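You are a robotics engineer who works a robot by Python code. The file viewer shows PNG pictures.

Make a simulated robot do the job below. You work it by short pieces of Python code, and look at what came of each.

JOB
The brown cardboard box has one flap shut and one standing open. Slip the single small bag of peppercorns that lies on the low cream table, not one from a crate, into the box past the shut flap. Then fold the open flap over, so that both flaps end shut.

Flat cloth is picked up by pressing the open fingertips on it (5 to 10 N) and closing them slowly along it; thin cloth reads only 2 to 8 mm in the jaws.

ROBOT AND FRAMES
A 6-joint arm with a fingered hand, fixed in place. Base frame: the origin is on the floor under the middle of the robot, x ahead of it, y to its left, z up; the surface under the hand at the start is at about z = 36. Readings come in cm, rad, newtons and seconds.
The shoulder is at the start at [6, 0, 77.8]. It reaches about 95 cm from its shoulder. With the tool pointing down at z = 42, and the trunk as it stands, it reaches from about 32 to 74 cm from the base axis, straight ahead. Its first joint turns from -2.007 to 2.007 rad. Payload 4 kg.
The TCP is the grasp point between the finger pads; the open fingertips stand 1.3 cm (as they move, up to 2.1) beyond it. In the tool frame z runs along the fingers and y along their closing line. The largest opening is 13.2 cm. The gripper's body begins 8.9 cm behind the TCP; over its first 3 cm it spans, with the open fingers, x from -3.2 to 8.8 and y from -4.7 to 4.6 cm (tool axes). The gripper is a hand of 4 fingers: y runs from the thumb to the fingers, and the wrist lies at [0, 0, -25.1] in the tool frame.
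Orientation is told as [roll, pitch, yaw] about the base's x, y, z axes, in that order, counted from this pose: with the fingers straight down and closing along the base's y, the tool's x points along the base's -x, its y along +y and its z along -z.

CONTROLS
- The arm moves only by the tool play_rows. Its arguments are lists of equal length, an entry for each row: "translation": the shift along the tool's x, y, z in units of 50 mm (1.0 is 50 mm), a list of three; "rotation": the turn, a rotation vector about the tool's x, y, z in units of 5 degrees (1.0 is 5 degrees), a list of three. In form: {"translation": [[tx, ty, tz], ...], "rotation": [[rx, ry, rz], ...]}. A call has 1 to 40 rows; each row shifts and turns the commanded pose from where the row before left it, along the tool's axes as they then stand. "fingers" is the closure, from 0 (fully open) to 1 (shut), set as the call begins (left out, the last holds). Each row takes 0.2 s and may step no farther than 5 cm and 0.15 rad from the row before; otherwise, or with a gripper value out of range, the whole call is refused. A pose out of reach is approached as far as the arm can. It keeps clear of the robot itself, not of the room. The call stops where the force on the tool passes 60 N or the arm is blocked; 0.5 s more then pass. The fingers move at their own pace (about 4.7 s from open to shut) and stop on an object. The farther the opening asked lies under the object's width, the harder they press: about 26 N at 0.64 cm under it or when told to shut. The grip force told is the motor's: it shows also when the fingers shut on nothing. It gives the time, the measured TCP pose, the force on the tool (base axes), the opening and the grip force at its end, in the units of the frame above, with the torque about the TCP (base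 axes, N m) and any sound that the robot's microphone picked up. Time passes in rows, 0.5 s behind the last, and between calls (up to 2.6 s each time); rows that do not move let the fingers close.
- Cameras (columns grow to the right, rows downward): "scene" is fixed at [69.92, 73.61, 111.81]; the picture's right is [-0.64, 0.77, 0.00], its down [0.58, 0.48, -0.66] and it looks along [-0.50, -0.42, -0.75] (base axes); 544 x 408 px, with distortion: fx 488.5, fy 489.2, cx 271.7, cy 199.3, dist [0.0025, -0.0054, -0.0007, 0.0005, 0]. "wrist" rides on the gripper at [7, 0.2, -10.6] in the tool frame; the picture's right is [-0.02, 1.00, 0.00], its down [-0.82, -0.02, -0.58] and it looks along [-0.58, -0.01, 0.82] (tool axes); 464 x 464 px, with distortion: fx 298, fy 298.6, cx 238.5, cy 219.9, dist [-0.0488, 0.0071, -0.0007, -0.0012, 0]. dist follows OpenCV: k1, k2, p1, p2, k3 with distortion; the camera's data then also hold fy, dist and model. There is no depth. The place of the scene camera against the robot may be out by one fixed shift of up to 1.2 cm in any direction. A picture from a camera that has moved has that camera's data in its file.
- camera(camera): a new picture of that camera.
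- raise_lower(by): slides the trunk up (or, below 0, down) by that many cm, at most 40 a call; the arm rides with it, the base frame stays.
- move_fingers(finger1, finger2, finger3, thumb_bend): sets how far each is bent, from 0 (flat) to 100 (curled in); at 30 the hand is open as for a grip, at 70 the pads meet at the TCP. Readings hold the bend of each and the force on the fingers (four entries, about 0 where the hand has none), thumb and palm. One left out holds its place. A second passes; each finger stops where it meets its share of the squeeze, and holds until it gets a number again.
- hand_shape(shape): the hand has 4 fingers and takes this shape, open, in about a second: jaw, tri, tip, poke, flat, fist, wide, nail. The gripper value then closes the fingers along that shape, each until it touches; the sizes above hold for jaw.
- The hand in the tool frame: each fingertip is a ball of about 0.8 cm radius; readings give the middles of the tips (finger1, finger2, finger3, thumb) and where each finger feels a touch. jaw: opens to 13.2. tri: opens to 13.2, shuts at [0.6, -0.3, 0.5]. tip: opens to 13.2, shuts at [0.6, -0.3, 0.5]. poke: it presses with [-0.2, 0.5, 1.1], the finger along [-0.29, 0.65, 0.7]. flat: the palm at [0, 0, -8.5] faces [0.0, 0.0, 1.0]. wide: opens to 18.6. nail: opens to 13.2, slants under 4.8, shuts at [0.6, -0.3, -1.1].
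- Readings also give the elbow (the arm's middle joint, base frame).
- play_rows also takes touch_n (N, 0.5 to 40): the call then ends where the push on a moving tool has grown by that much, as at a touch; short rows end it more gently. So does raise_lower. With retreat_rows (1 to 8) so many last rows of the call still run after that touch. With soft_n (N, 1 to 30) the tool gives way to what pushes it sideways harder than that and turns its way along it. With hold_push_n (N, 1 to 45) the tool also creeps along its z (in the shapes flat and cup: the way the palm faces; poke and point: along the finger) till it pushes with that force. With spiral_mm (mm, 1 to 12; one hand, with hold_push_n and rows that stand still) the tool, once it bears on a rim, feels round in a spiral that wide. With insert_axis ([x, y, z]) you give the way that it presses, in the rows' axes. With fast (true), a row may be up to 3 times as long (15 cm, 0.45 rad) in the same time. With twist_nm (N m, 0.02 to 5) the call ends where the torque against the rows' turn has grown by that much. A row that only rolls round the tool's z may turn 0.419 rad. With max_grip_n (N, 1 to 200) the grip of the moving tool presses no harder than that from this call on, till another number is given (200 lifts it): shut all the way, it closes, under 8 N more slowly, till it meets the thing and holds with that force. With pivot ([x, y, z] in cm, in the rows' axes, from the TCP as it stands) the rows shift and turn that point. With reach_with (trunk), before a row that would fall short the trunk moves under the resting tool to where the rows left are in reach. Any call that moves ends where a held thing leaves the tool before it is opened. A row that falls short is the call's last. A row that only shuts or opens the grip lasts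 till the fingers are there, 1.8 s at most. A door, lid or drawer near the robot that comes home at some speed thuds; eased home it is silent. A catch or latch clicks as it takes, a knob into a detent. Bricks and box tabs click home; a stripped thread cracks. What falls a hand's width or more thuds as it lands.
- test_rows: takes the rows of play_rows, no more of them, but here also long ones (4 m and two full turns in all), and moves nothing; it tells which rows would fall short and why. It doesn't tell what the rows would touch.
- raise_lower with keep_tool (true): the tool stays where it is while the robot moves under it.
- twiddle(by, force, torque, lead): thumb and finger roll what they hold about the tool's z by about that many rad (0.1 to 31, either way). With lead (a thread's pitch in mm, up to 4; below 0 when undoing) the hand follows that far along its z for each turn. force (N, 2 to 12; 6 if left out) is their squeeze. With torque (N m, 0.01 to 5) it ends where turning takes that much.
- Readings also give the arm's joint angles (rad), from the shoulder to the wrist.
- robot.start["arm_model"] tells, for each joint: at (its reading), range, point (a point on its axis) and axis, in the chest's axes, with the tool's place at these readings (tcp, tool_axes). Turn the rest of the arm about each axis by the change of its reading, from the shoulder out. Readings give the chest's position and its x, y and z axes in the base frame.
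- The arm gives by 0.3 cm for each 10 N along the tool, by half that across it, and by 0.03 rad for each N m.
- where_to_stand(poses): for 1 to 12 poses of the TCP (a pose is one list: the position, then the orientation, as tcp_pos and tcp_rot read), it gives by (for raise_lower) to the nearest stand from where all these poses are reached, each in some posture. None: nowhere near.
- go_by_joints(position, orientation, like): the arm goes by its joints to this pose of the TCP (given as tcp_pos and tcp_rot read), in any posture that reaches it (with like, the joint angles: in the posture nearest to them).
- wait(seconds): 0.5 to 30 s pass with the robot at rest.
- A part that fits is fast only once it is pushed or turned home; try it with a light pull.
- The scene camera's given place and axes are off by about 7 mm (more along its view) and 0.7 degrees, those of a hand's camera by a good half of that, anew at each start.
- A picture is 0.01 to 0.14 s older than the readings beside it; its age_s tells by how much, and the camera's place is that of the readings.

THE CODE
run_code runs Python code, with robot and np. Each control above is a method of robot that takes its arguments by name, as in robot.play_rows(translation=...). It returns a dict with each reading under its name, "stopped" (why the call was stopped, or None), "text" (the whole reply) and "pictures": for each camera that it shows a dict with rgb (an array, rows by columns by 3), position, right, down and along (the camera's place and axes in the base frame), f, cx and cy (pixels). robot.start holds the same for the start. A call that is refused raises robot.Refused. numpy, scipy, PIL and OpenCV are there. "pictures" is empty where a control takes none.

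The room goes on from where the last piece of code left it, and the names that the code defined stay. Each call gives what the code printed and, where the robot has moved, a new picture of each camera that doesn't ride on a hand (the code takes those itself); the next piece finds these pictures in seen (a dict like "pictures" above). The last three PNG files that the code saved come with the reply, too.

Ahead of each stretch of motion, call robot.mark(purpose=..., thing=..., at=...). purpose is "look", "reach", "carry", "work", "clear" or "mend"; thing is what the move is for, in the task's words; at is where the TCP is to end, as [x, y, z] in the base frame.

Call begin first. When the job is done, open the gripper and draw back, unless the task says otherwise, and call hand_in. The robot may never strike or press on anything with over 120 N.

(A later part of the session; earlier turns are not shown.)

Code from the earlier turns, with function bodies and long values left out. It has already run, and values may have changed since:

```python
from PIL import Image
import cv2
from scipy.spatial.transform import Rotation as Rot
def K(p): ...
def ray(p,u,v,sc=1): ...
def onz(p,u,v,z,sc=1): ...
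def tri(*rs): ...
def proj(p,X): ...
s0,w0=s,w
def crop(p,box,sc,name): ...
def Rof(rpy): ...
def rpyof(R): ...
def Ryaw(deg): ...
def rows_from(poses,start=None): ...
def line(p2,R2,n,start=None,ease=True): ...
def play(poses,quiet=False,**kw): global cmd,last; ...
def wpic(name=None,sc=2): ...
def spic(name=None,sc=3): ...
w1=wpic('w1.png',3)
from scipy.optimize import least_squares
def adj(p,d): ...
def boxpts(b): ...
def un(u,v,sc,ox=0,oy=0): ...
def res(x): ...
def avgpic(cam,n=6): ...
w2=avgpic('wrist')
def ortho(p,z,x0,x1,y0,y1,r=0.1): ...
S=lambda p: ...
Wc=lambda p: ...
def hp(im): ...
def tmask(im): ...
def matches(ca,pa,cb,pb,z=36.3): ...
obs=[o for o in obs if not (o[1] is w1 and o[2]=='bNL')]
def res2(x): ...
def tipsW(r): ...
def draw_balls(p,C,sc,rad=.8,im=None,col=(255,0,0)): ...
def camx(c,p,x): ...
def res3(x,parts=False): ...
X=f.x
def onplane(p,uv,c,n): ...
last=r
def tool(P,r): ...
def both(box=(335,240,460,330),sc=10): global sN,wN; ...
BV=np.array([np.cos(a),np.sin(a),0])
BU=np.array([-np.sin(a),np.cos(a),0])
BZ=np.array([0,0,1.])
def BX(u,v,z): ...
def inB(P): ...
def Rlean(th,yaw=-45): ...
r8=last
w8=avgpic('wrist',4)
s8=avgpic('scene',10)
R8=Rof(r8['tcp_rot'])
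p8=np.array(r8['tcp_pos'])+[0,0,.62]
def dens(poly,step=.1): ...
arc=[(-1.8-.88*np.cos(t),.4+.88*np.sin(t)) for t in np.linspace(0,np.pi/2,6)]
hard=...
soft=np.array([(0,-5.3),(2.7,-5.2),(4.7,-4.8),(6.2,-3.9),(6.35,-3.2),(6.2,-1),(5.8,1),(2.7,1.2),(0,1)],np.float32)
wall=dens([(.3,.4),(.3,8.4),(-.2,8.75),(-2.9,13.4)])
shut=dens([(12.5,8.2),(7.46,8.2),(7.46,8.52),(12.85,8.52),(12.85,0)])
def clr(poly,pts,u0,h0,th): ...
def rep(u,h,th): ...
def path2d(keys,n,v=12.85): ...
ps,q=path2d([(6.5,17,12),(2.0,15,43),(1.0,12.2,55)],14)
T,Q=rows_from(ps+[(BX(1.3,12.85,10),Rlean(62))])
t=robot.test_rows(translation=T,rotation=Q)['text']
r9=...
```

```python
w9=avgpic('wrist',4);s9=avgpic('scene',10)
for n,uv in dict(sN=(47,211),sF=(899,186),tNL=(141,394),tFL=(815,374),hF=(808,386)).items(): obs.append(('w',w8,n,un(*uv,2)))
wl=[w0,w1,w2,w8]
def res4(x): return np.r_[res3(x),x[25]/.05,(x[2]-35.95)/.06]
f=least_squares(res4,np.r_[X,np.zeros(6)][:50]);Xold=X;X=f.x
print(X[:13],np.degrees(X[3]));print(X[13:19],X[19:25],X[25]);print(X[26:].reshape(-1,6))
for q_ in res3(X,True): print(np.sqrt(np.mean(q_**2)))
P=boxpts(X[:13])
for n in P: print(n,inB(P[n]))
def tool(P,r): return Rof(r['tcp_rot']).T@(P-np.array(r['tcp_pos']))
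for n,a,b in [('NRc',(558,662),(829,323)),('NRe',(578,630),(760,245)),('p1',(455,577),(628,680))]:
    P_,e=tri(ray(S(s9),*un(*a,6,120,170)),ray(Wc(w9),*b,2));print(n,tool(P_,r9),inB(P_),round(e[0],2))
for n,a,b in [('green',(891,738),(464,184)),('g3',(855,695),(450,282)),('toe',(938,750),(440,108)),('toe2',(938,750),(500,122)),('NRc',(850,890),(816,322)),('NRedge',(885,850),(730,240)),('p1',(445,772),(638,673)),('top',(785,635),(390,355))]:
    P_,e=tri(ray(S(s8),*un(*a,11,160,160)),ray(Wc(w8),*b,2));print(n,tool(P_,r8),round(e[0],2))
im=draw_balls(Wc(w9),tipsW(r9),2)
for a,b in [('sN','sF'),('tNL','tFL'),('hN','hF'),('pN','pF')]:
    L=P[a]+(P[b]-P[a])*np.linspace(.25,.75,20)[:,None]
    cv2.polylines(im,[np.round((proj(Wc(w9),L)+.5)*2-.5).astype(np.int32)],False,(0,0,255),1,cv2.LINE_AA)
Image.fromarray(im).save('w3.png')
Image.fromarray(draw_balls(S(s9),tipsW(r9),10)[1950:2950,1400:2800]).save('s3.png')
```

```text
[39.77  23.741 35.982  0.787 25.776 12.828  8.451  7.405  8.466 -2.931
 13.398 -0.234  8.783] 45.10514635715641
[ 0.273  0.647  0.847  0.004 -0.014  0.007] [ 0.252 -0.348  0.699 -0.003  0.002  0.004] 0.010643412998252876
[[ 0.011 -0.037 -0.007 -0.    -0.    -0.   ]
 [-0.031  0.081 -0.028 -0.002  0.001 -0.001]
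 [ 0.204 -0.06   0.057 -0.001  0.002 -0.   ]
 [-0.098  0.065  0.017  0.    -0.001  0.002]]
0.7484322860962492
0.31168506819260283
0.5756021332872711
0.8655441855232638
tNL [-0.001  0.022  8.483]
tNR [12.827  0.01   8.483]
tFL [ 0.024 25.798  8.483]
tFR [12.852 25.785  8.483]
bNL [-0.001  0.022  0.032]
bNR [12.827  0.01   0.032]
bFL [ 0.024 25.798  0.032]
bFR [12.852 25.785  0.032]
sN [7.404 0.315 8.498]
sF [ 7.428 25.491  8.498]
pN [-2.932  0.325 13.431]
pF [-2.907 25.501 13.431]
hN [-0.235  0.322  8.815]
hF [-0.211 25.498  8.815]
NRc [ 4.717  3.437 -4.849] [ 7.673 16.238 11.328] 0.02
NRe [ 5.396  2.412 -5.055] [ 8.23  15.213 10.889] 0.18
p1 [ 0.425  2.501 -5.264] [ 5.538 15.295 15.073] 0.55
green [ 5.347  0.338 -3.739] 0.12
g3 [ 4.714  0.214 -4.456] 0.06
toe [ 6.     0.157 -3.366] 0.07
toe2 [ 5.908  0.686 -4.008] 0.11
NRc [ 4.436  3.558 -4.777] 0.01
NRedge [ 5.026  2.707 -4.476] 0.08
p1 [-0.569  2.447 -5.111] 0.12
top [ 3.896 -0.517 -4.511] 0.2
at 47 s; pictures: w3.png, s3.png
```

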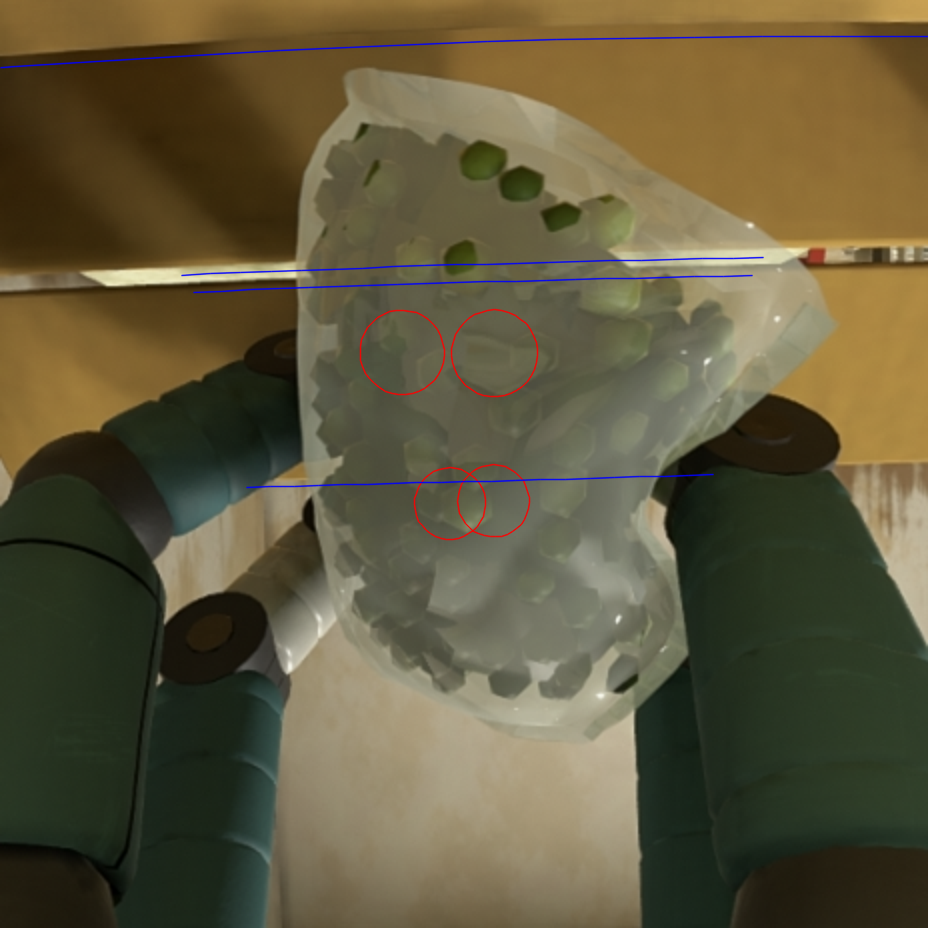

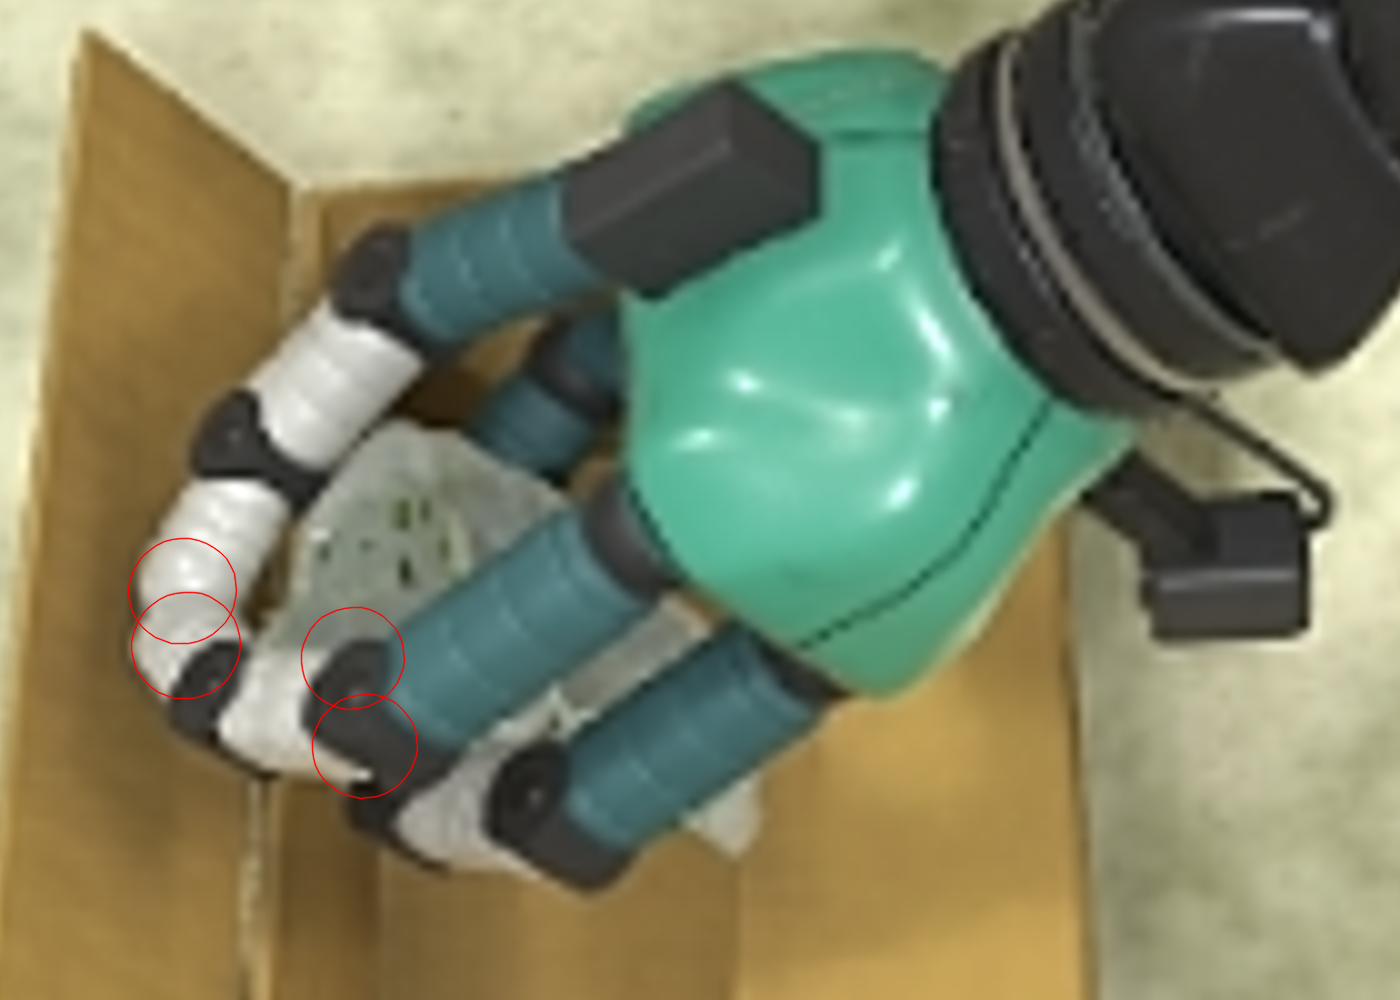

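```python
arc=[(-1.85-.85*np.cos(t),.4+.85*np.sin(t)) for t in np.linspace(0,np.pi/2,6)]
hard=np.array([(-3.5,-18),(-3.5,-13.8),(-5.3,-13.8),(-5.3,-10.3),(-3.3,-10.3),(-3.3,-8.2),(-2.75,-7.7)]+arc+[(-x,z) for x,z in arc[::-1]]+[(2.75,-7.7),(3.3,-8.2),(3.3,-11.3),(5.8,-10.2),(7.6,-8.7),(8.9,-10.6),(8.9,-14),(3.5,-14),(3.5,-18)],np.float32)
soft=np.array([(0,-5.3),(2.7,-5.1),(4.7,-4.6),(5.6,-4.3),(6.2,-3.8),(6.35,-3.2),(6.2,-1),(5.8,1),(2.7,1.2),(0,1)],np.float32)
wall=dens([(.32,.4),(.32,8.48),(-.15,8.85),(-2.85,13.45)],.15);shut=dens([(12.5,8.2),(7.41,8.2),(7.41,8.5),(12.85,8.5),(12.85,4)],.3)
for h in np.arange(11.5,1.4,-.5):
    row=[]
    for th in range(55,-1,-5):
        lo,hi=-1.5,4.5
        if clr(hard,wall,hi,h,th)<.25: continue
        u=hi
        while u>-1 and clr(hard,wall,u-.1,h,th)>=.25: u-=.1
        c=rep(u,h,th)
        if c[1]>.15 and c[3]>-1.3: row.append(f"{th}:u{u:.1f} {c[1]:.1f}/{c[3]:.1f}")
    print(h,' | '.join(row[:7]))
```

```text
11.5 55:u0.2 1.8/0.6 | 50:u0.4 2.8/0.5 | 45:u0.6 3.8/0.6 | 40:u0.8 4.3/0.7 | 35:u0.9 4.3/0.8 | 30:u1.1 4.3/0.8 | 25:u1.2 4.2/0.9
11.0 55:u0.5 1.3/0.2 | 50:u0.7 2.3/-0.0 | 45:u0.9 3.3/0.1 | 40:u1.1 3.7/0.2 | 35:u1.2 3.8/0.3 | 30:u1.4 3.8/0.3 | 25:u1.5 3.7/0.4
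10.5 55:u0.8 0.8/-0.1 | 50:u1.0 1.8/-0.5 | 45:u1.2 2.8/-0.5 | 40:u1.4 3.2/-0.4 | 35:u1.5 3.3/-0.3 | 30:u1.7 3.2/-0.3 | 25:u1.8 3.2/-0.2
10.0 55:u1.1 0.3/-0.3 | 50:u1.3 1.3/-0.8 | 45:u1.5 2.3/-1.1 | 40:u1.7 2.6/-1.0 | 35:u1.8 2.7/-0.8 | 30:u2.0 2.7/-0.8 | 25:u2.1 2.7/-0.7
9.5 55:u1.5 0.2/-0.6 | 50:u1.6 0.8/-0.9 | 30:u2.2 2.3/-1.2 | 25:u2.4 2.2/-1.2 | 20:u2.5 2.2/-1.2 | 15:u2.6 2.2/-1.1 | 10:u2.8 2.0/-0.9
9.0 55:u1.8 0.4/-0.7 | 50:u1.9 0.7/-1.0 | 5:u3.3 1.4/-1.0 | 0:u3.3 1.4/-0.6
8.5 55:u2.2 0.3/-0.8 | 50:u2.3 0.6/-1.1 | 0:u3.3 1.4/-1.1
8.0 
7.5 
7.0 
6.5 
6.0 
5.5 
5.0 15:u3.4 0.2/-0.9 | 10:u3.4 0.6/-1.1 | 5:u3.3 1.1/-1.2
4.5 10:u3.4 0.5/-0.6 | 5:u3.3 1.0/-0.8 | 0:u3.3 1.4/-1.0
4.0 10:u3.4 0.4/-0.1 | 5:u3.3 1.0/-0.3 | 0:u3.4 1.3/-0.6
3.5 10:u3.4 0.3/0.3 | 5:u3.3 0.9/0.2 | 0:u3.4 1.3/-0.1
3.0 10:u3.4 0.2/0.8 | 5:u3.3 0.9/0.7 | 0:u3.4 1.3/0.4
2.5 10:u3.4 0.2/1.2 | 5:u3.3 0.8/1.1 | 0:u3.4 1.3/0.9
2.0 5:u3.3 0.8/1.6 | 0:u3.5 1.2/1.4
1.5 5:u3.3 0.7/2.1 | 0:u3.8 0.9/1.8
at 47 s; pictures: none, as the robot has not moved
```

```python
R9=Rof(r9['tcp_rot']);p9=np.array(r9['tcp_pos'])
for n,a,x in [('f1pip',(765,427),2.72),('thIP',(288,350),2.72),('f3pip',(208,633),-.9),('f3dip',(340,510),-.9),('thMP',(95,490),2.0)]:
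    print(n,tool(onplane(Wc(w9),un(*a,2),p9+R9[:,0]*x,R9[:,0]),r9))
wN=avgpic('wrist',3);sN=avgpic('scene',10)
Image.fromarray(np.hstack([w9['rgb'],wN['rgb']])).resize((1856,928),Image.LANCZOS).save('w3.png');crop(sN,(145,210,235,295),14,'s3.png')
```

```text
f1pip [ 2.72   3.874 -3.581]
thIP [ 2.72  -2.847 -1.084]
f3pip [-0.9   -4.236 -3.823]
f3dip [-0.9   -2.614 -0.919]
thMP [ 2.    -5.    -3.666]
at 49 s; pictures: w3.png, s3.png
```

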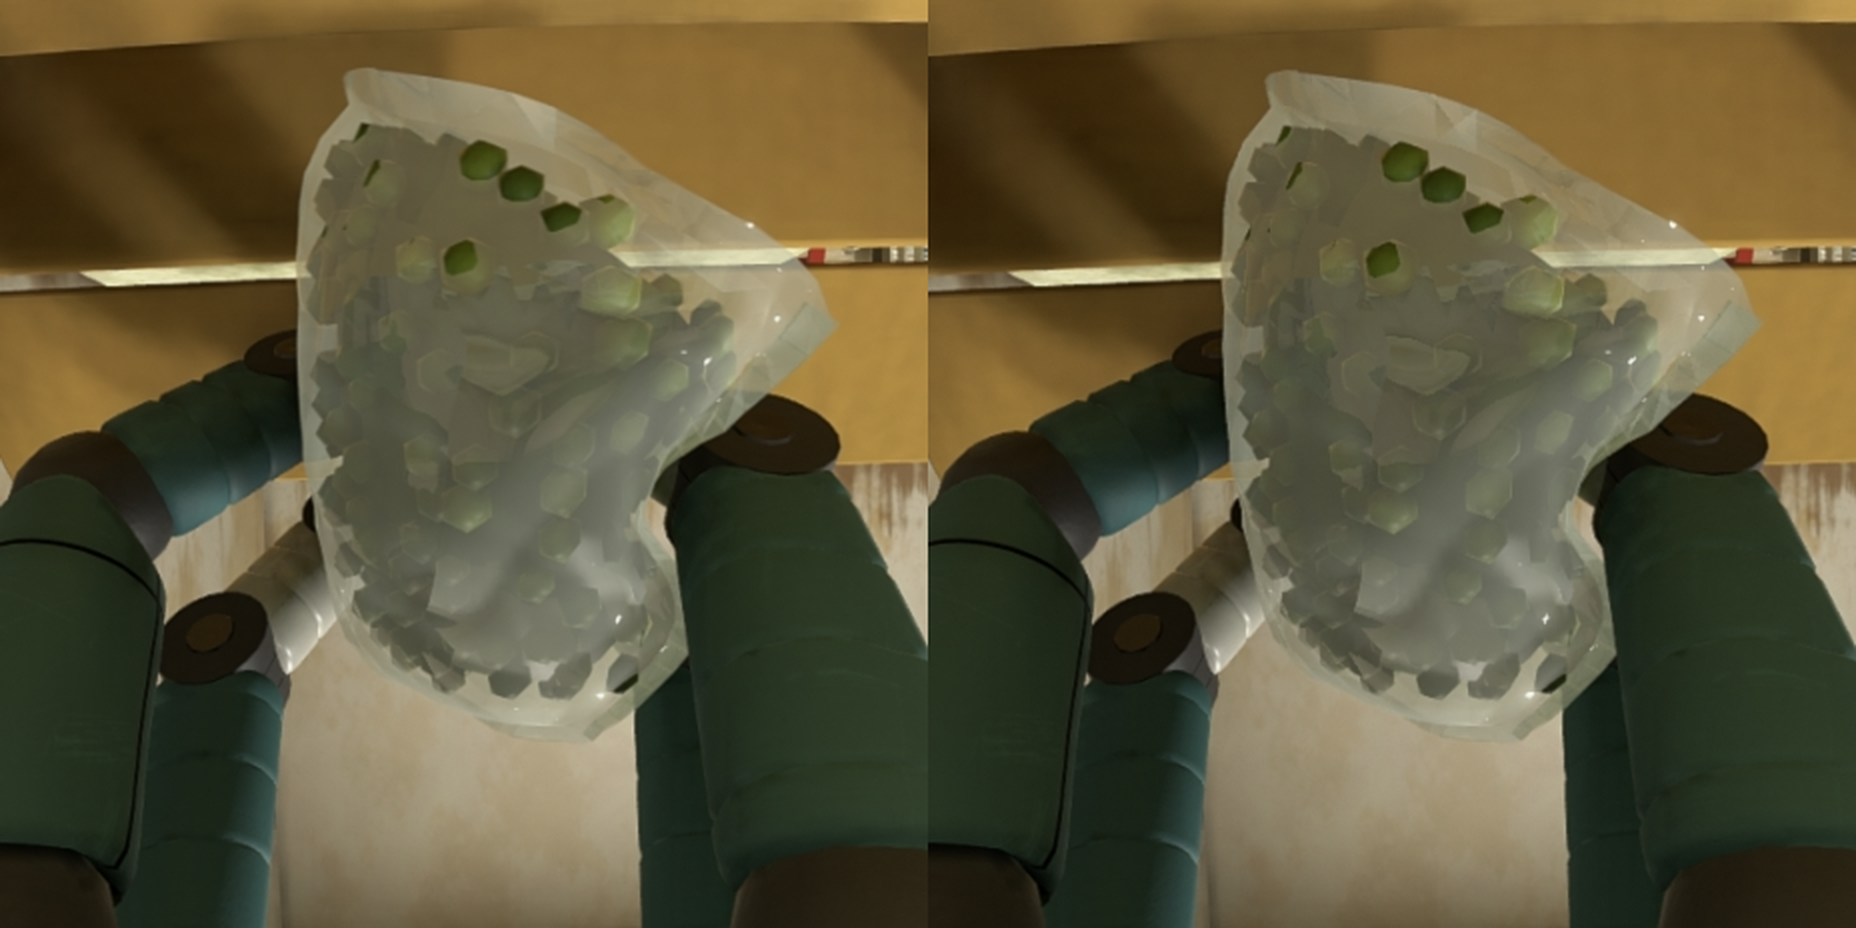

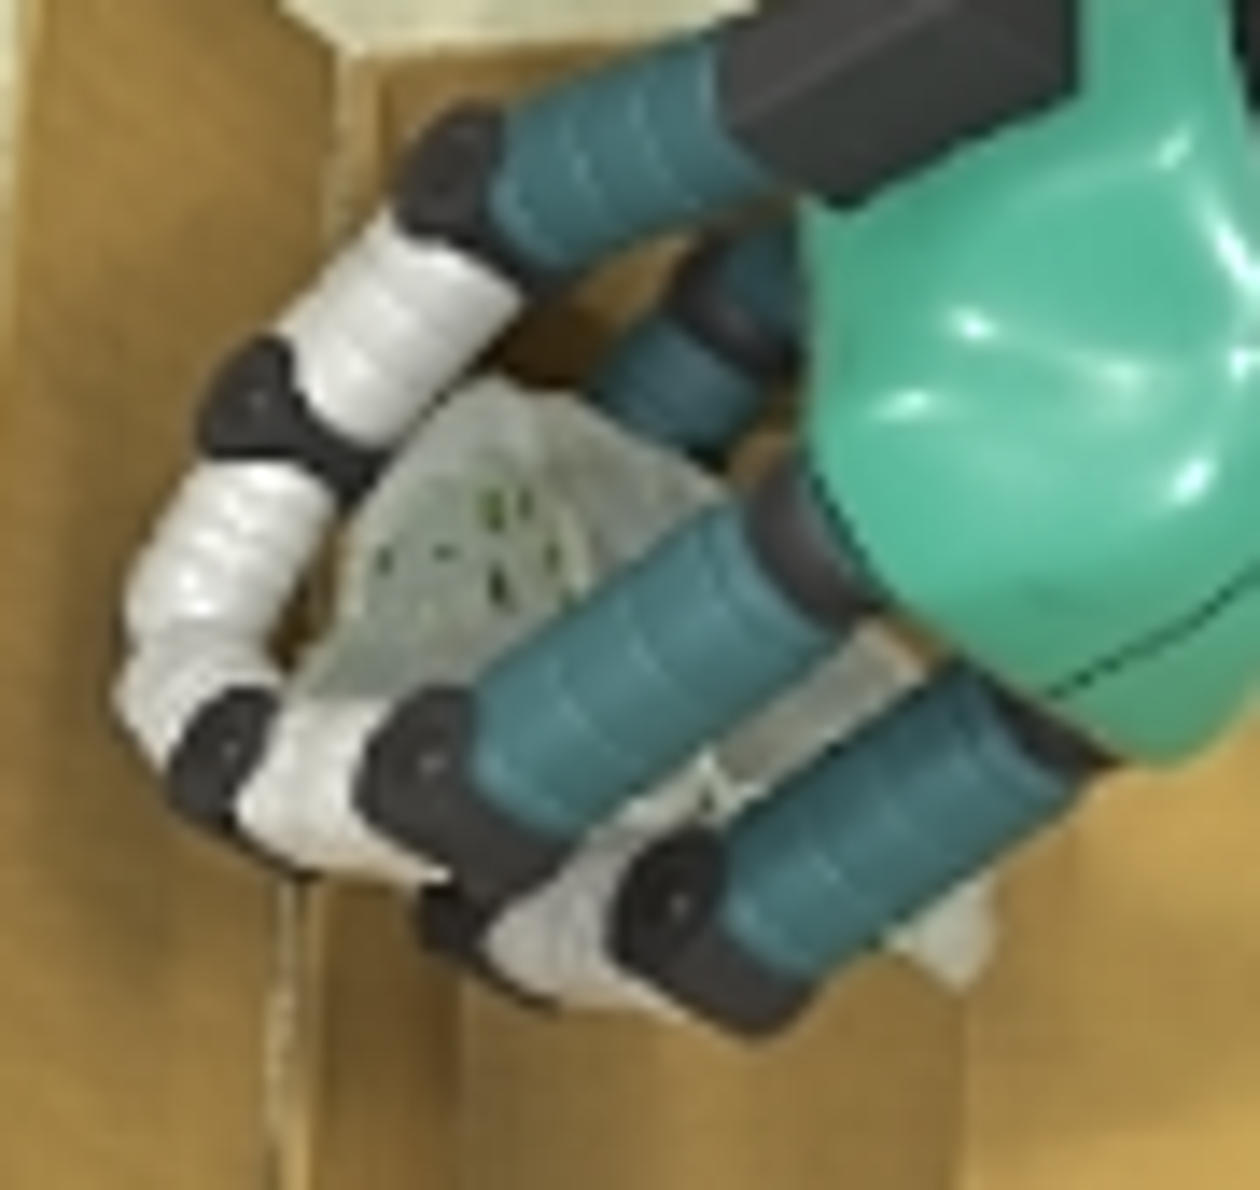

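```python
def seg(a,b,r,n=5): return [(*(np.array(a)+(np.array(b)-a)*t),r) for t in np.linspace(0,1,n)]
HS=[]
for x in (1.85,-1.85):
    for sg in (1,-1):
        HS+=seg((x,sg*.5,.35),(x,sg*2.3,-.85),.88)+seg((x,sg*2.3,-.85),(x,sg*4.0,-3.7),1.02)+seg((x,sg*4.,-3.7),(x,sg*3.2,-9),1.05,8)
HS+=seg((1.82,-1.24,.49),(1.82,-2.85,-1.1),.88)+seg((1.82,-2.85,-1.1),(1.85,-5,-3.7),1.05)+seg((1.85,-5,-3.7),(1.85,-3.2,-9),1.15,8)
for y in (-4,-2,0,2,4): HS+=seg((2.6,y,-9.2),(2.6,y,-15),.7)
for y in (-.9,1.8): HS+=seg((7.6,y,-8.85),(8.9,y,-10.7),0)+seg((7.6,y,-8.85),(5.8,y,-10.2),0)
HS+=seg((3.3,.3,-12),(6.5,.3,-11.2),.7)
HS=np.array(HS)
SP=np.array([(6.2,.2,-3.4),(6.1,.8,-4.0),(5.4,2.5,-4.85),(4.7,3.5,-4.85),(4.9,.3,-4.6),(4,-.5,-4.55),(3.8,1.5,-5.3),(2.5,1.3,-5.5),(2.5,-.3,-4.9),(0,2.4,-5.2),(6.3,-1.3,-2.2),(4,-1.7,-3.3),(6.3,-1.6,0),(4.5,-1.5,1),(1.8,0,1),(-1.7,-1,-1),(-1.7,0,-4)])
def Rh(th,ph=0,ps=0): return Rot.from_rotvec(BZ*np.radians(ps)).as_matrix()@Rlean(th)@Rot.from_rotvec([np.radians(ph),0,0]).as_matrix()
def sd(P,poly):
    d=np.full(len(P),1e9)
    for a,b in zip(poly[:-1],poly[1:]):
        a,b=np.array(a),np.array(b);t=np.clip((P-a)@(b-a)/((b-a)@(b-a)),0,1);d=np.minimum(d,np.linalg.norm(P-a-t[:,None]*(b-a),axis=1))
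    return d
WALL=[(.32,.4),(.32,8.48),(-.15,8.85),(-2.85,13.45)];SHUT=[(12.5,8.2),(7.41,8.2),(7.41,8.5),(12.85,8.5),(12.85,0)]
def ev(u,h,th,ph=0,ps=0):
    A=np.stack([BU,BZ])@Rh(th,ph,ps);H=HS[:,:3]@A.T+[u,h];Sx=(SP@A.T+[u,h]).astype(np.float32)
    return np.array([(sd(H,WALL)-HS[:,3]).min(),(sd(H,SHUT)-HS[:,3]).min(),-cv2.pointPolygonTest(cv2.convexHull(Sx),(7.41,8.35),True)])
def umin(h,th,ph,m=.2):
    u=4.6
    while u>-1 and ev(u-.1,h,th,ph)[0]>=m: u-=.1
    return u
for h in np.arange(11.5,3.4,-.5):
    row=[]
    for ph in (0,10,20,28):
        best=None
        for th in np.arange(58,-1,-2):
            u=umin(h,th,ph);c=ev(u,h,th,ph)
            if c[1]>.25 and th>=min(40,(h-4.5)*9) and (best is None or c[2]>best[0]): best=(c[2],th,u,c[1])
        if best: row.append(f"ph{ph}: th{best[1]} u{best[2]:.1f} hard{best[3]:.1f} soft{best[0]:.2f}")
    print(h,' | '.join(row))
```

```text
11.5 ph0: th42 u0.6 hard4.2 soft0.87 | ph10: th42 u0.7 hard4.1 soft0.79 | ph20: th58 u0.2 hard0.5 soft1.02 | ph28: th56 u0.4 hard0.4 soft0.99
11.0 ph0: th42 u0.9 hard3.6 soft0.32 | ph10: th56 u0.5 hard0.9 soft0.33 | ph20: th56 u0.6 hard0.4 soft0.53 | ph28: th54 u0.7 hard0.4 soft0.60
10.5 ph0: th42 u1.2 hard3.1 soft-0.22 | ph10: th56 u0.8 hard0.4 soft-0.00 | ph20: th54 u1.0 hard0.4 soft0.06 | ph28: th52 u1.1 hard0.3 soft0.14
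10.0 ph0: th54 u1.1 hard0.6 soft-0.73 | ph10: th54 u1.2 hard0.3 soft-0.42 | ph20: th52 u1.3 hard0.3 soft-0.27 | ph28: th48 u1.5 hard0.5 soft-0.38
9.5 ph0: th52 u1.5 hard0.6 soft-1.10 | ph10: th50 u1.6 hard0.6 soft-0.87 | ph20: th48 u1.8 hard0.5 soft-0.85 | ph28: th46 u1.9 hard0.4 soft-0.77
9.0 ph0: th56 u1.6 hard0.3 soft-0.82 | ph10: th50 u1.9 hard0.4 soft-0.99 | ph20: th46 u2.1 hard0.4 soft-1.01 | ph28: th42 u2.3 hard0.6 soft-1.15
8.5 ph0: th52 u2.0 hard0.3 soft-1.17 | ph10: th52 u2.1 hard0.3 soft-0.93 | ph20: th48 u2.4 hard0.3 soft-0.91 | ph28: th42 u2.8 hard0.3 soft-1.33
8.0 ph0: th36 u3.1 hard0.3 soft-2.53 | ph10: th34 u3.2 hard0.3 soft-2.34 | ph20: th32 u3.3 hard0.3 soft-2.07 | ph28: th32 u3.3 hard0.3 soft-1.86
7.5 ph0: th30 u3.2 hard0.3 soft-2.52 | ph10: th28 u3.3 hard0.3 soft-2.33 | ph20: th28 u3.3 hard0.3 soft-1.88
7.0 ph10: th24 u3.3 hard0.3 soft-2.13 | ph20: th24 u3.3 hard0.3 soft-1.66
6.5 ph0: th18 u3.3 hard0.4 soft-2.31 | ph10: th20 u3.3 hard0.3 soft-1.89 | ph20: th18 u3.4 hard0.3 soft-1.56
6.0 ph0: th16 u3.3 hard0.3 soft-1.96 | ph10: th16 u3.3 hard0.4 soft-1.63 | ph20: th16 u3.4 hard0.3 soft-1.21 | ph28: th14 u3.5 hard0.3 soft-1.13
5.5 ph0: th14 u3.3 hard0.3 soft-1.60 | ph10: th14 u3.3 hard0.4 soft-1.27 | ph20: th14 u3.4 hard0.3 soft-0.84 | ph28: th12 u3.5 hard0.3 soft-0.75
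5.0 ph0: th12 u3.3 hard0.3 soft-1.23 | ph10: th12 u3.3 hard0.3 soft-0.90 | ph20: th12 u3.4 hard0.3 soft-0.47 | ph28: th10 u3.5 hard0.4 soft-0.37
4.5 ph0: th10 u3.3 hard0.4 soft-0.85 | ph10: th10 u3.3 hard0.4 soft-0.52 | ph20: th10 u3.4 hard0.4 soft-0.09 | ph28: th10 u3.5 hard0.3 soft0.10
4.0 ph0: th10 u3.3 hard0.3 soft-0.38 | ph10: th10 u3.3 hard0.3 soft-0.05 | ph20: th8 u3.4 hard0.4 soft0.30 | ph28: th8 u3.5 hard0.4 soft0.49
3.5 ph0: th8 u3.3 hard0.4 soft0.01 | ph10: th8 u3.4 hard0.3 soft0.31 | ph20: th8 u3.4 hard0.3 soft0.77 | ph28: th6 u3.5 hard0.4 soft0.88
at 49 s; pictures: none, as the robot has not moved
```

```python
from scipy.interpolate import PchipInterpolator
def path3(keys,n,v=12.85,ease=True):
    k=np.array(keys,float);d=np.r_[0,np.cumsum(np.linalg.norm(np.diff(k,axis=0)*[1,1,.15,.1],axis=1))];d/=d[-1]
    t=np.arange(1,n+1)/n
    if ease: t=.5*t+.5*(3*t*t-2*t**3)
    q=PchipInterpolator(d,k)(t);return [(BX(u,v,h),Rh(th,ph)) for u,h,th,ph in q],q
ps,q=path3([(1,12.2,55,0),(.65,11.0,55,17),(.95,10.3,53,18),(1.4,9.65,50.5,17)],12)
for k in q: print(np.round(k,2),np.round(ev(k[0],k[1]+.2,*k[2:]),2))
play(ps,touch_n=3)
both((120,190,300,385),7);print(inB(np.array(last['tcp_pos'])))
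def wover(p,name='w3.png'):
    im=draw_balls(Wc(p),tipsW(last),2)
    for a,b in [('sN','sF'),('tNL','tFL'),('hN','hF'),('pN','pF')]:
        L=P[a]+(P[b]-P[a])*np.linspace(.25,.75,20)[:,None]
        cv2.polylines(im,[np.round((proj(Wc(p),L)+.5)*2-.5).astype(np.int32)],False,(0,0,255),1,cv2.LINE_AA)
    Image.fromarray(im).save(name)
wover(wN)
```

```text
[ 0.91 12.12 55.    2.48] [1.27 2.63 0.75]
[ 0.82 12.01 55.    5.56] [1.11 2.43 0.72]
[ 0.74 11.85 55.    8.88] [0.93 2.17 0.65]
[ 0.69 11.64 55.   12.04] [0.76 1.86 0.56]
[ 0.66 11.41 55.   14.67] [0.6  1.51 0.43]
[ 0.65 11.14 55.   16.47] [0.45 1.17 0.31]
[ 0.68 10.85 54.81 17.35] [0.31 0.88 0.31]
[ 0.83 10.51 53.76 17.88] [0.24 0.74 0.14]
[ 1.   10.22 52.72 17.99] [ 0.2   0.63 -0.04]
[ 1.15  9.98 51.85 17.78] [ 0.18  0.57 -0.21]
[ 1.29  9.79 51.09 17.41] [ 0.18  0.54 -0.37]
[ 1.4   9.65 50.5  17.  ] [ 0.2   0.54 -0.5 ]
t: 51.3
tcp_pos: [47.9, 33.8, 45.78]
tcp_rot: [-0.297, -0.883, -0.786]
force: [0.5, -0.2, 0.0]
torque: [-0.02, 0.0, -0.02]
grip_width: 0.8
grasp_force: 9.8
shape: jaw
bend: [72.0, 72.0, 71.0, 66.0]
finger forces: [0.1, 0.0, 0.0, 0.0, 0.0, 0.0]
fingertips: [[1.79, 0.44, 0.29], [-1.8, 0.45, 0.3], [-1.9, -0.53, 0.36], [1.87, -1.37, 0.35]]
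joint angles: [-0.995, 1.403, 0.0, 0.995, -0.735, 1.422, 0.728]
elbow: [27.2, 32.74, 80.65]
joints allow a turn about the tool's z of: [2.269, -3.665]
trunk travel left (down, up): [-48.5, 50.5]
chest position: [-0.06, -0.02, 77.67]
chest axes: [[1.0, 0.0, 0.0], [0.0, 1.0, -0.0001], [0.0, 0.0001, 1.0]]
[ 1.352 12.885  9.83 ]
at 52 s; pictures: scene, s3.png, w3.png
```

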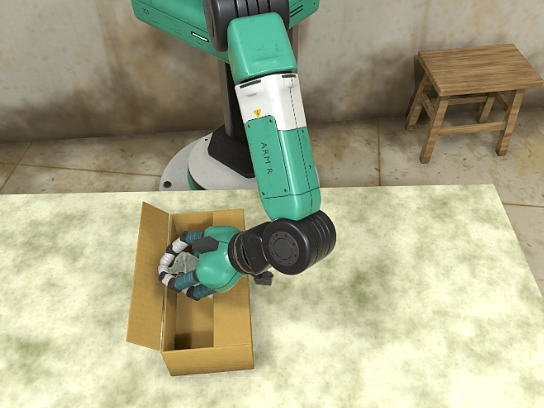

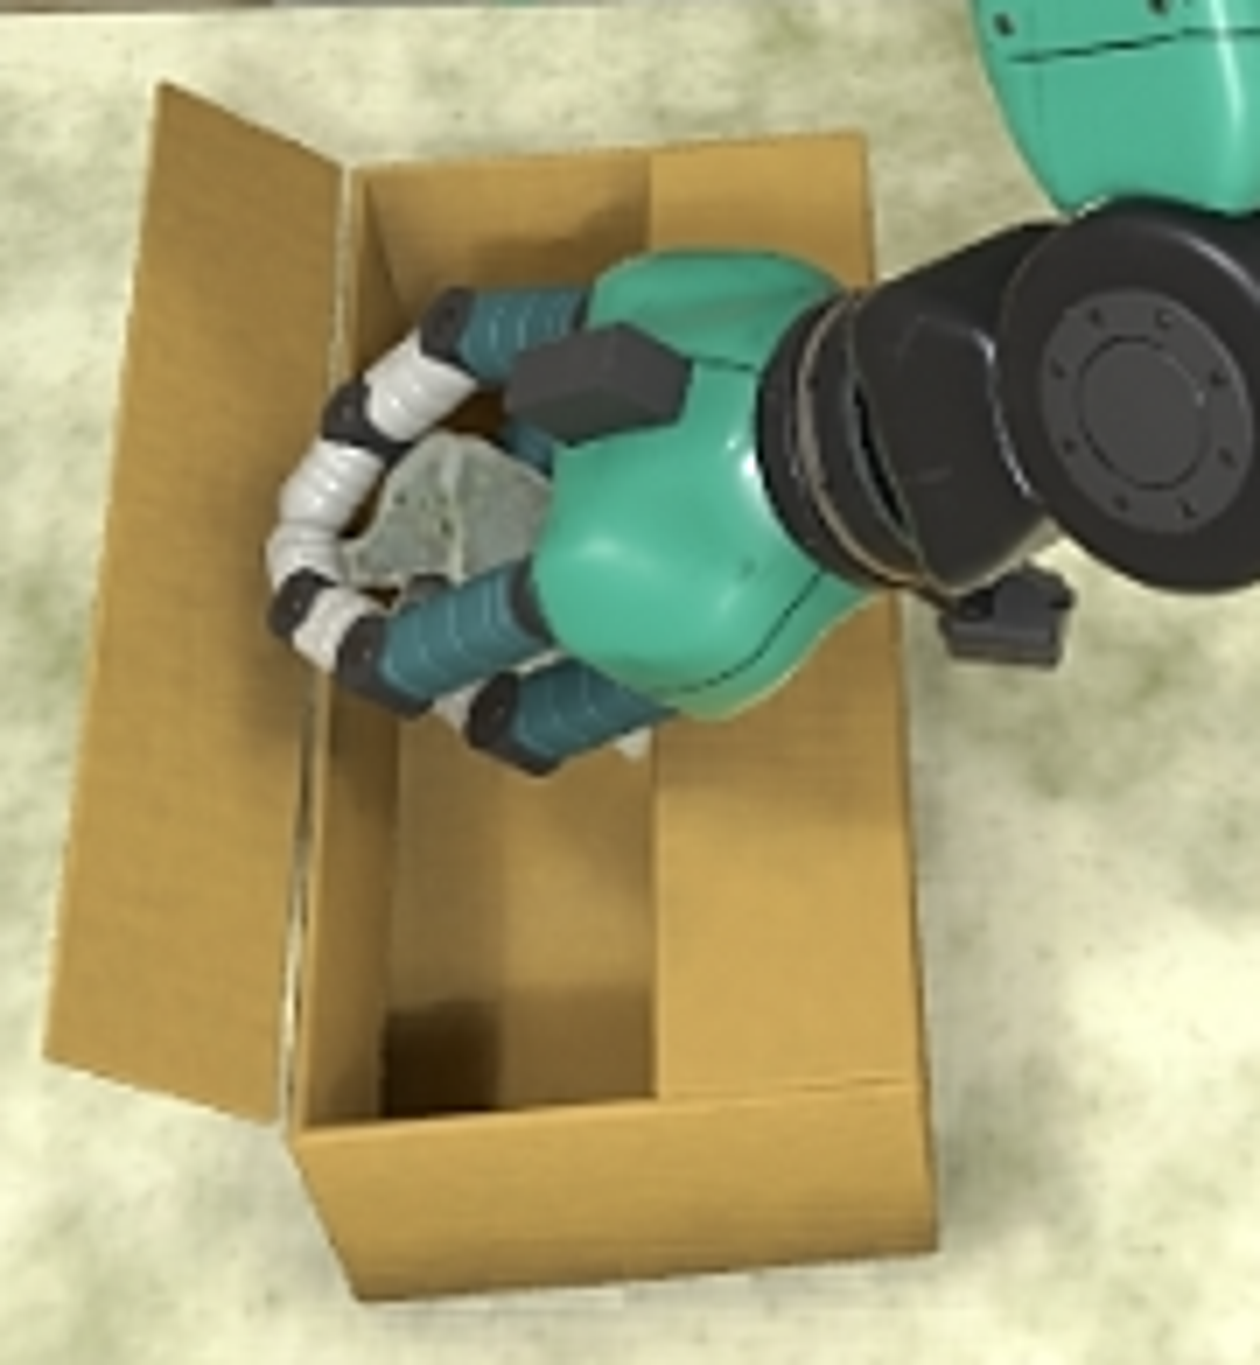

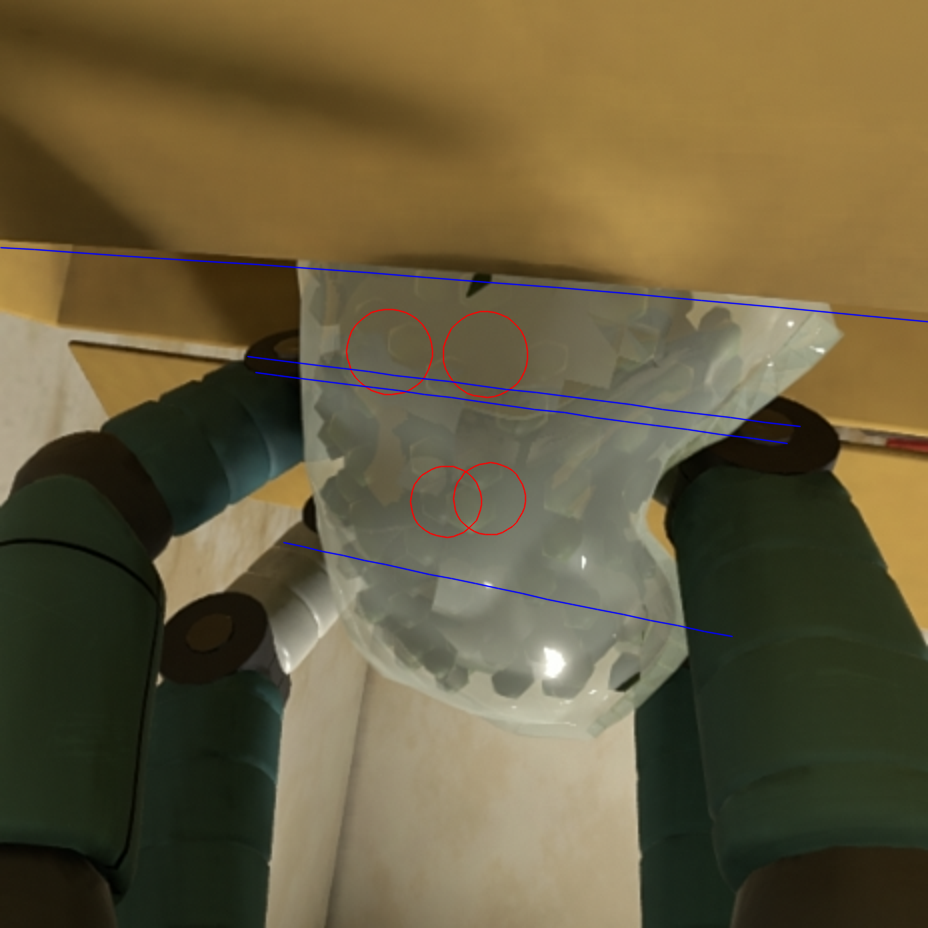

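```python
WALL=[(.32,.4),(.32,8.48),(-.15,8.85),(-3.9,12.7)]
ps,q=path3([(1.4,9.65,50.5,17),(1.7,9.15,49,9),(1.9,8.85,49,0)],9)
print(np.min([ev(k[0],k[1]+.2,*k[2:]) for k in q],0))
play(ps,fingers=0.45,touch_n=4)
both((120,190,300,385),7);print(inB(np.array(last['tcp_pos'])));wover(wN)
```

```text
[ 0.47   0.565 -1.448]
t: 56.9
tcp_pos: [47.38, 34.06, 44.84]
tcp_rot: [-0.001, -0.856, -0.782]
force: [0.1, 0.1, 0.1]
torque: [-0.01, 0.03, 0.01]
grip_width: 7.29
grasp_force: 0.2
shape: jaw
bend: [48.0, 48.0, 48.0, 48.0]
finger forces: [0.0, 0.1, 0.0, 0.0, 0.0, 0.1]
fingertips: [[1.85, 4.35, 0.45], [-1.75, 4.41, 0.54], [-1.83, -4.43, 0.47], [1.81, -4.44, 0.51]]
joint angles: [-1.04, 1.251, 0.0, 1.422, -1.007, 1.049, 1.042]
elbow: [25.07, 32.89, 86.52]
joints allow a turn about the tool's z of: [1.92, -4.014]
trunk travel left (down, up): [-48.5, 50.5]
chest position: [-0.07, -0.02, 77.67]
chest axes: [[1.0, 0.0, 0.0001], [0.0, 1.0, 0.0], [-0.0001, 0.0, 1.0]]
[ 1.903 12.701  8.89 ]
at 57 s; pictures: scene, s3.png, w3.png
```

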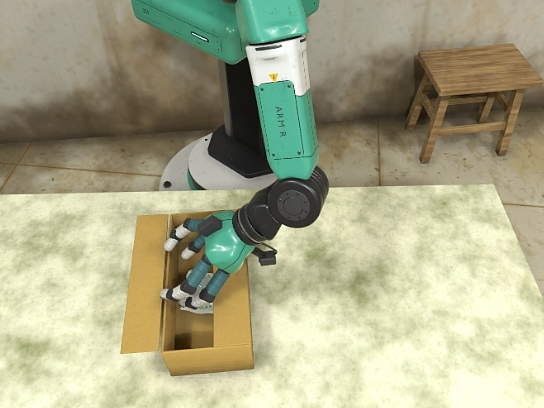

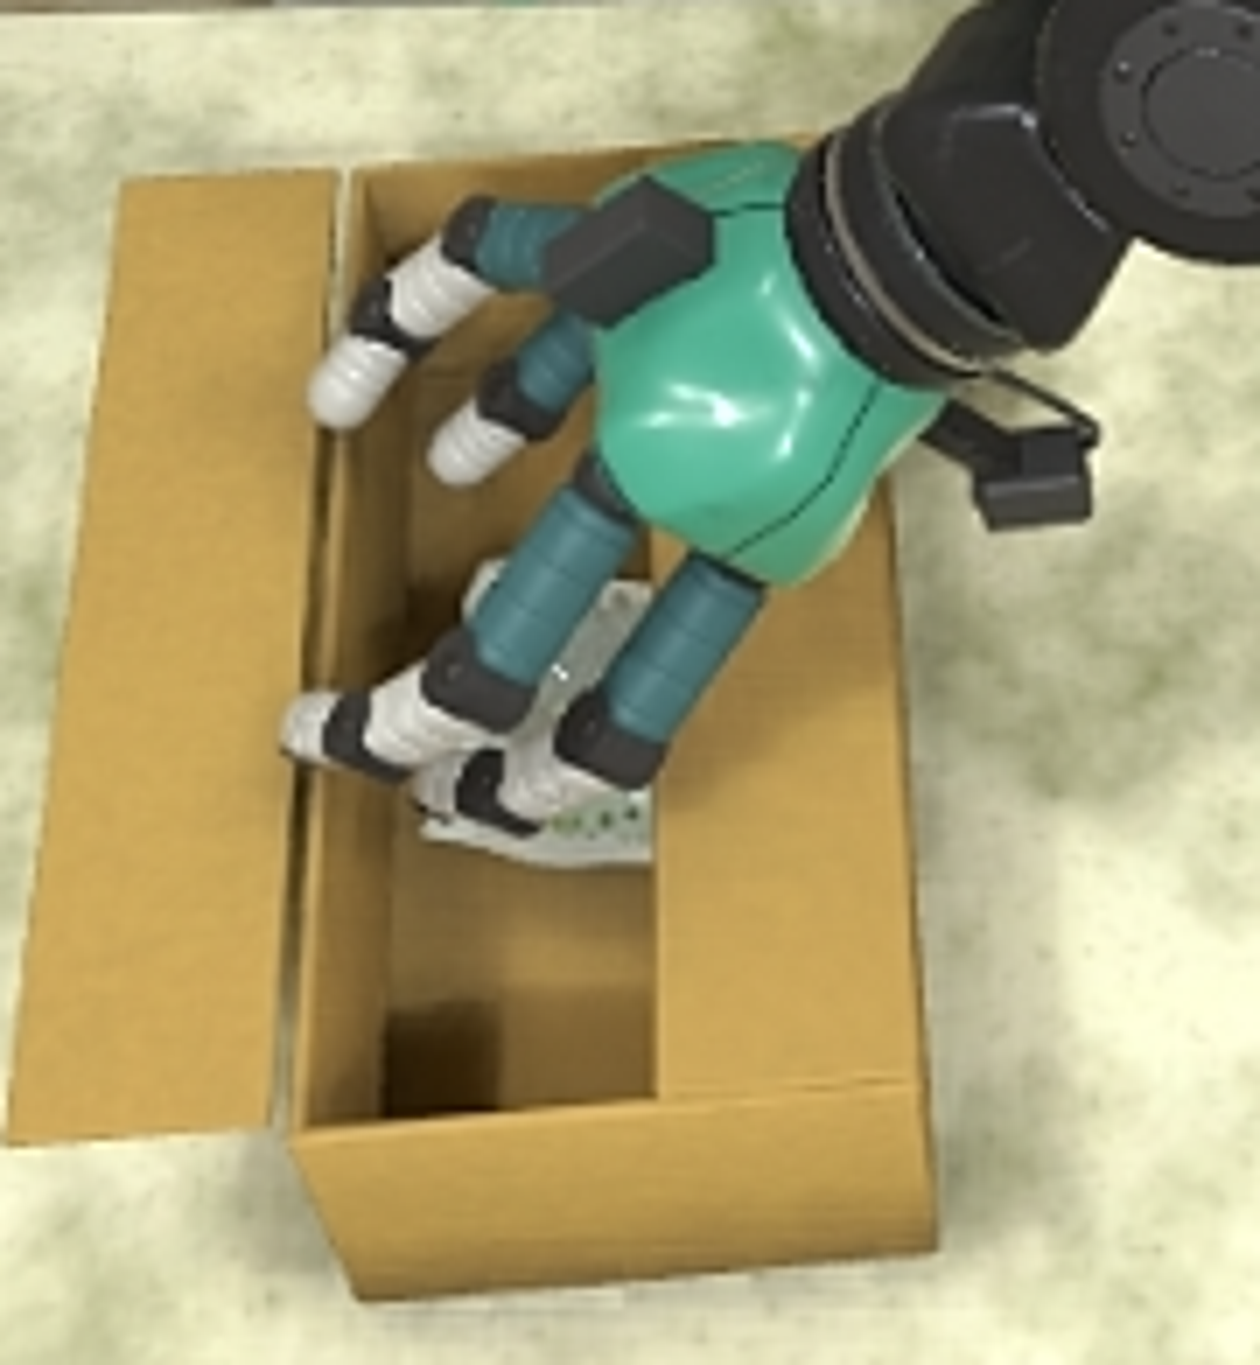

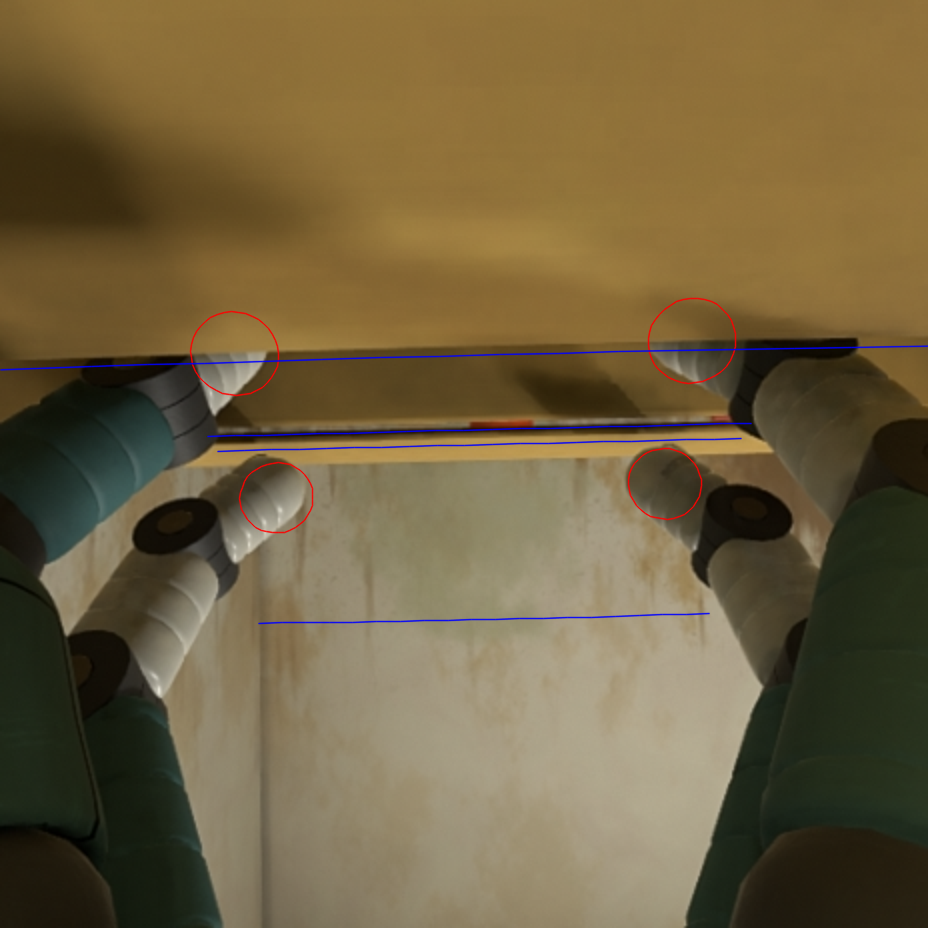

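```python
sA=avgpic('scene',8);crop(sA,(110,190,290,385),7,'s3.png')
def flapfit(p,pts):
    for (uv,v) in pts:
        Q_=inB(onplane(S(p),uv,BX(0,v,0),BV));print(np.round(Q_,2),'r',round(np.hypot(Q_[0]-.0,Q_[2]-8.45),2),'ang',round(np.degrees(np.arctan2(Q_[2]-8.45,Q_[0])),1))
flapfit(sN,[(un(122,182,7,120,190),.32),(un(5,1145,7,120,190),25.5),(un(336,169,7,120,190),.32),(un(273,1126,7,120,190),25.5)])
print(np.abs(sA['rgb'].astype(int)-sN['rgb'])[200:360,115:170].max())
```

```text
[-5.74  0.32  8.96] r 5.76 ang 174.9
[-5.7  25.5   8.84] r 5.71 ang 176.1
[-0.43  0.32  8.85] r 0.59 ang 136.7
[-0.34 25.5   8.65] r 0.4 ang 149.7
2
at 57 s; pictures: s3.png
```

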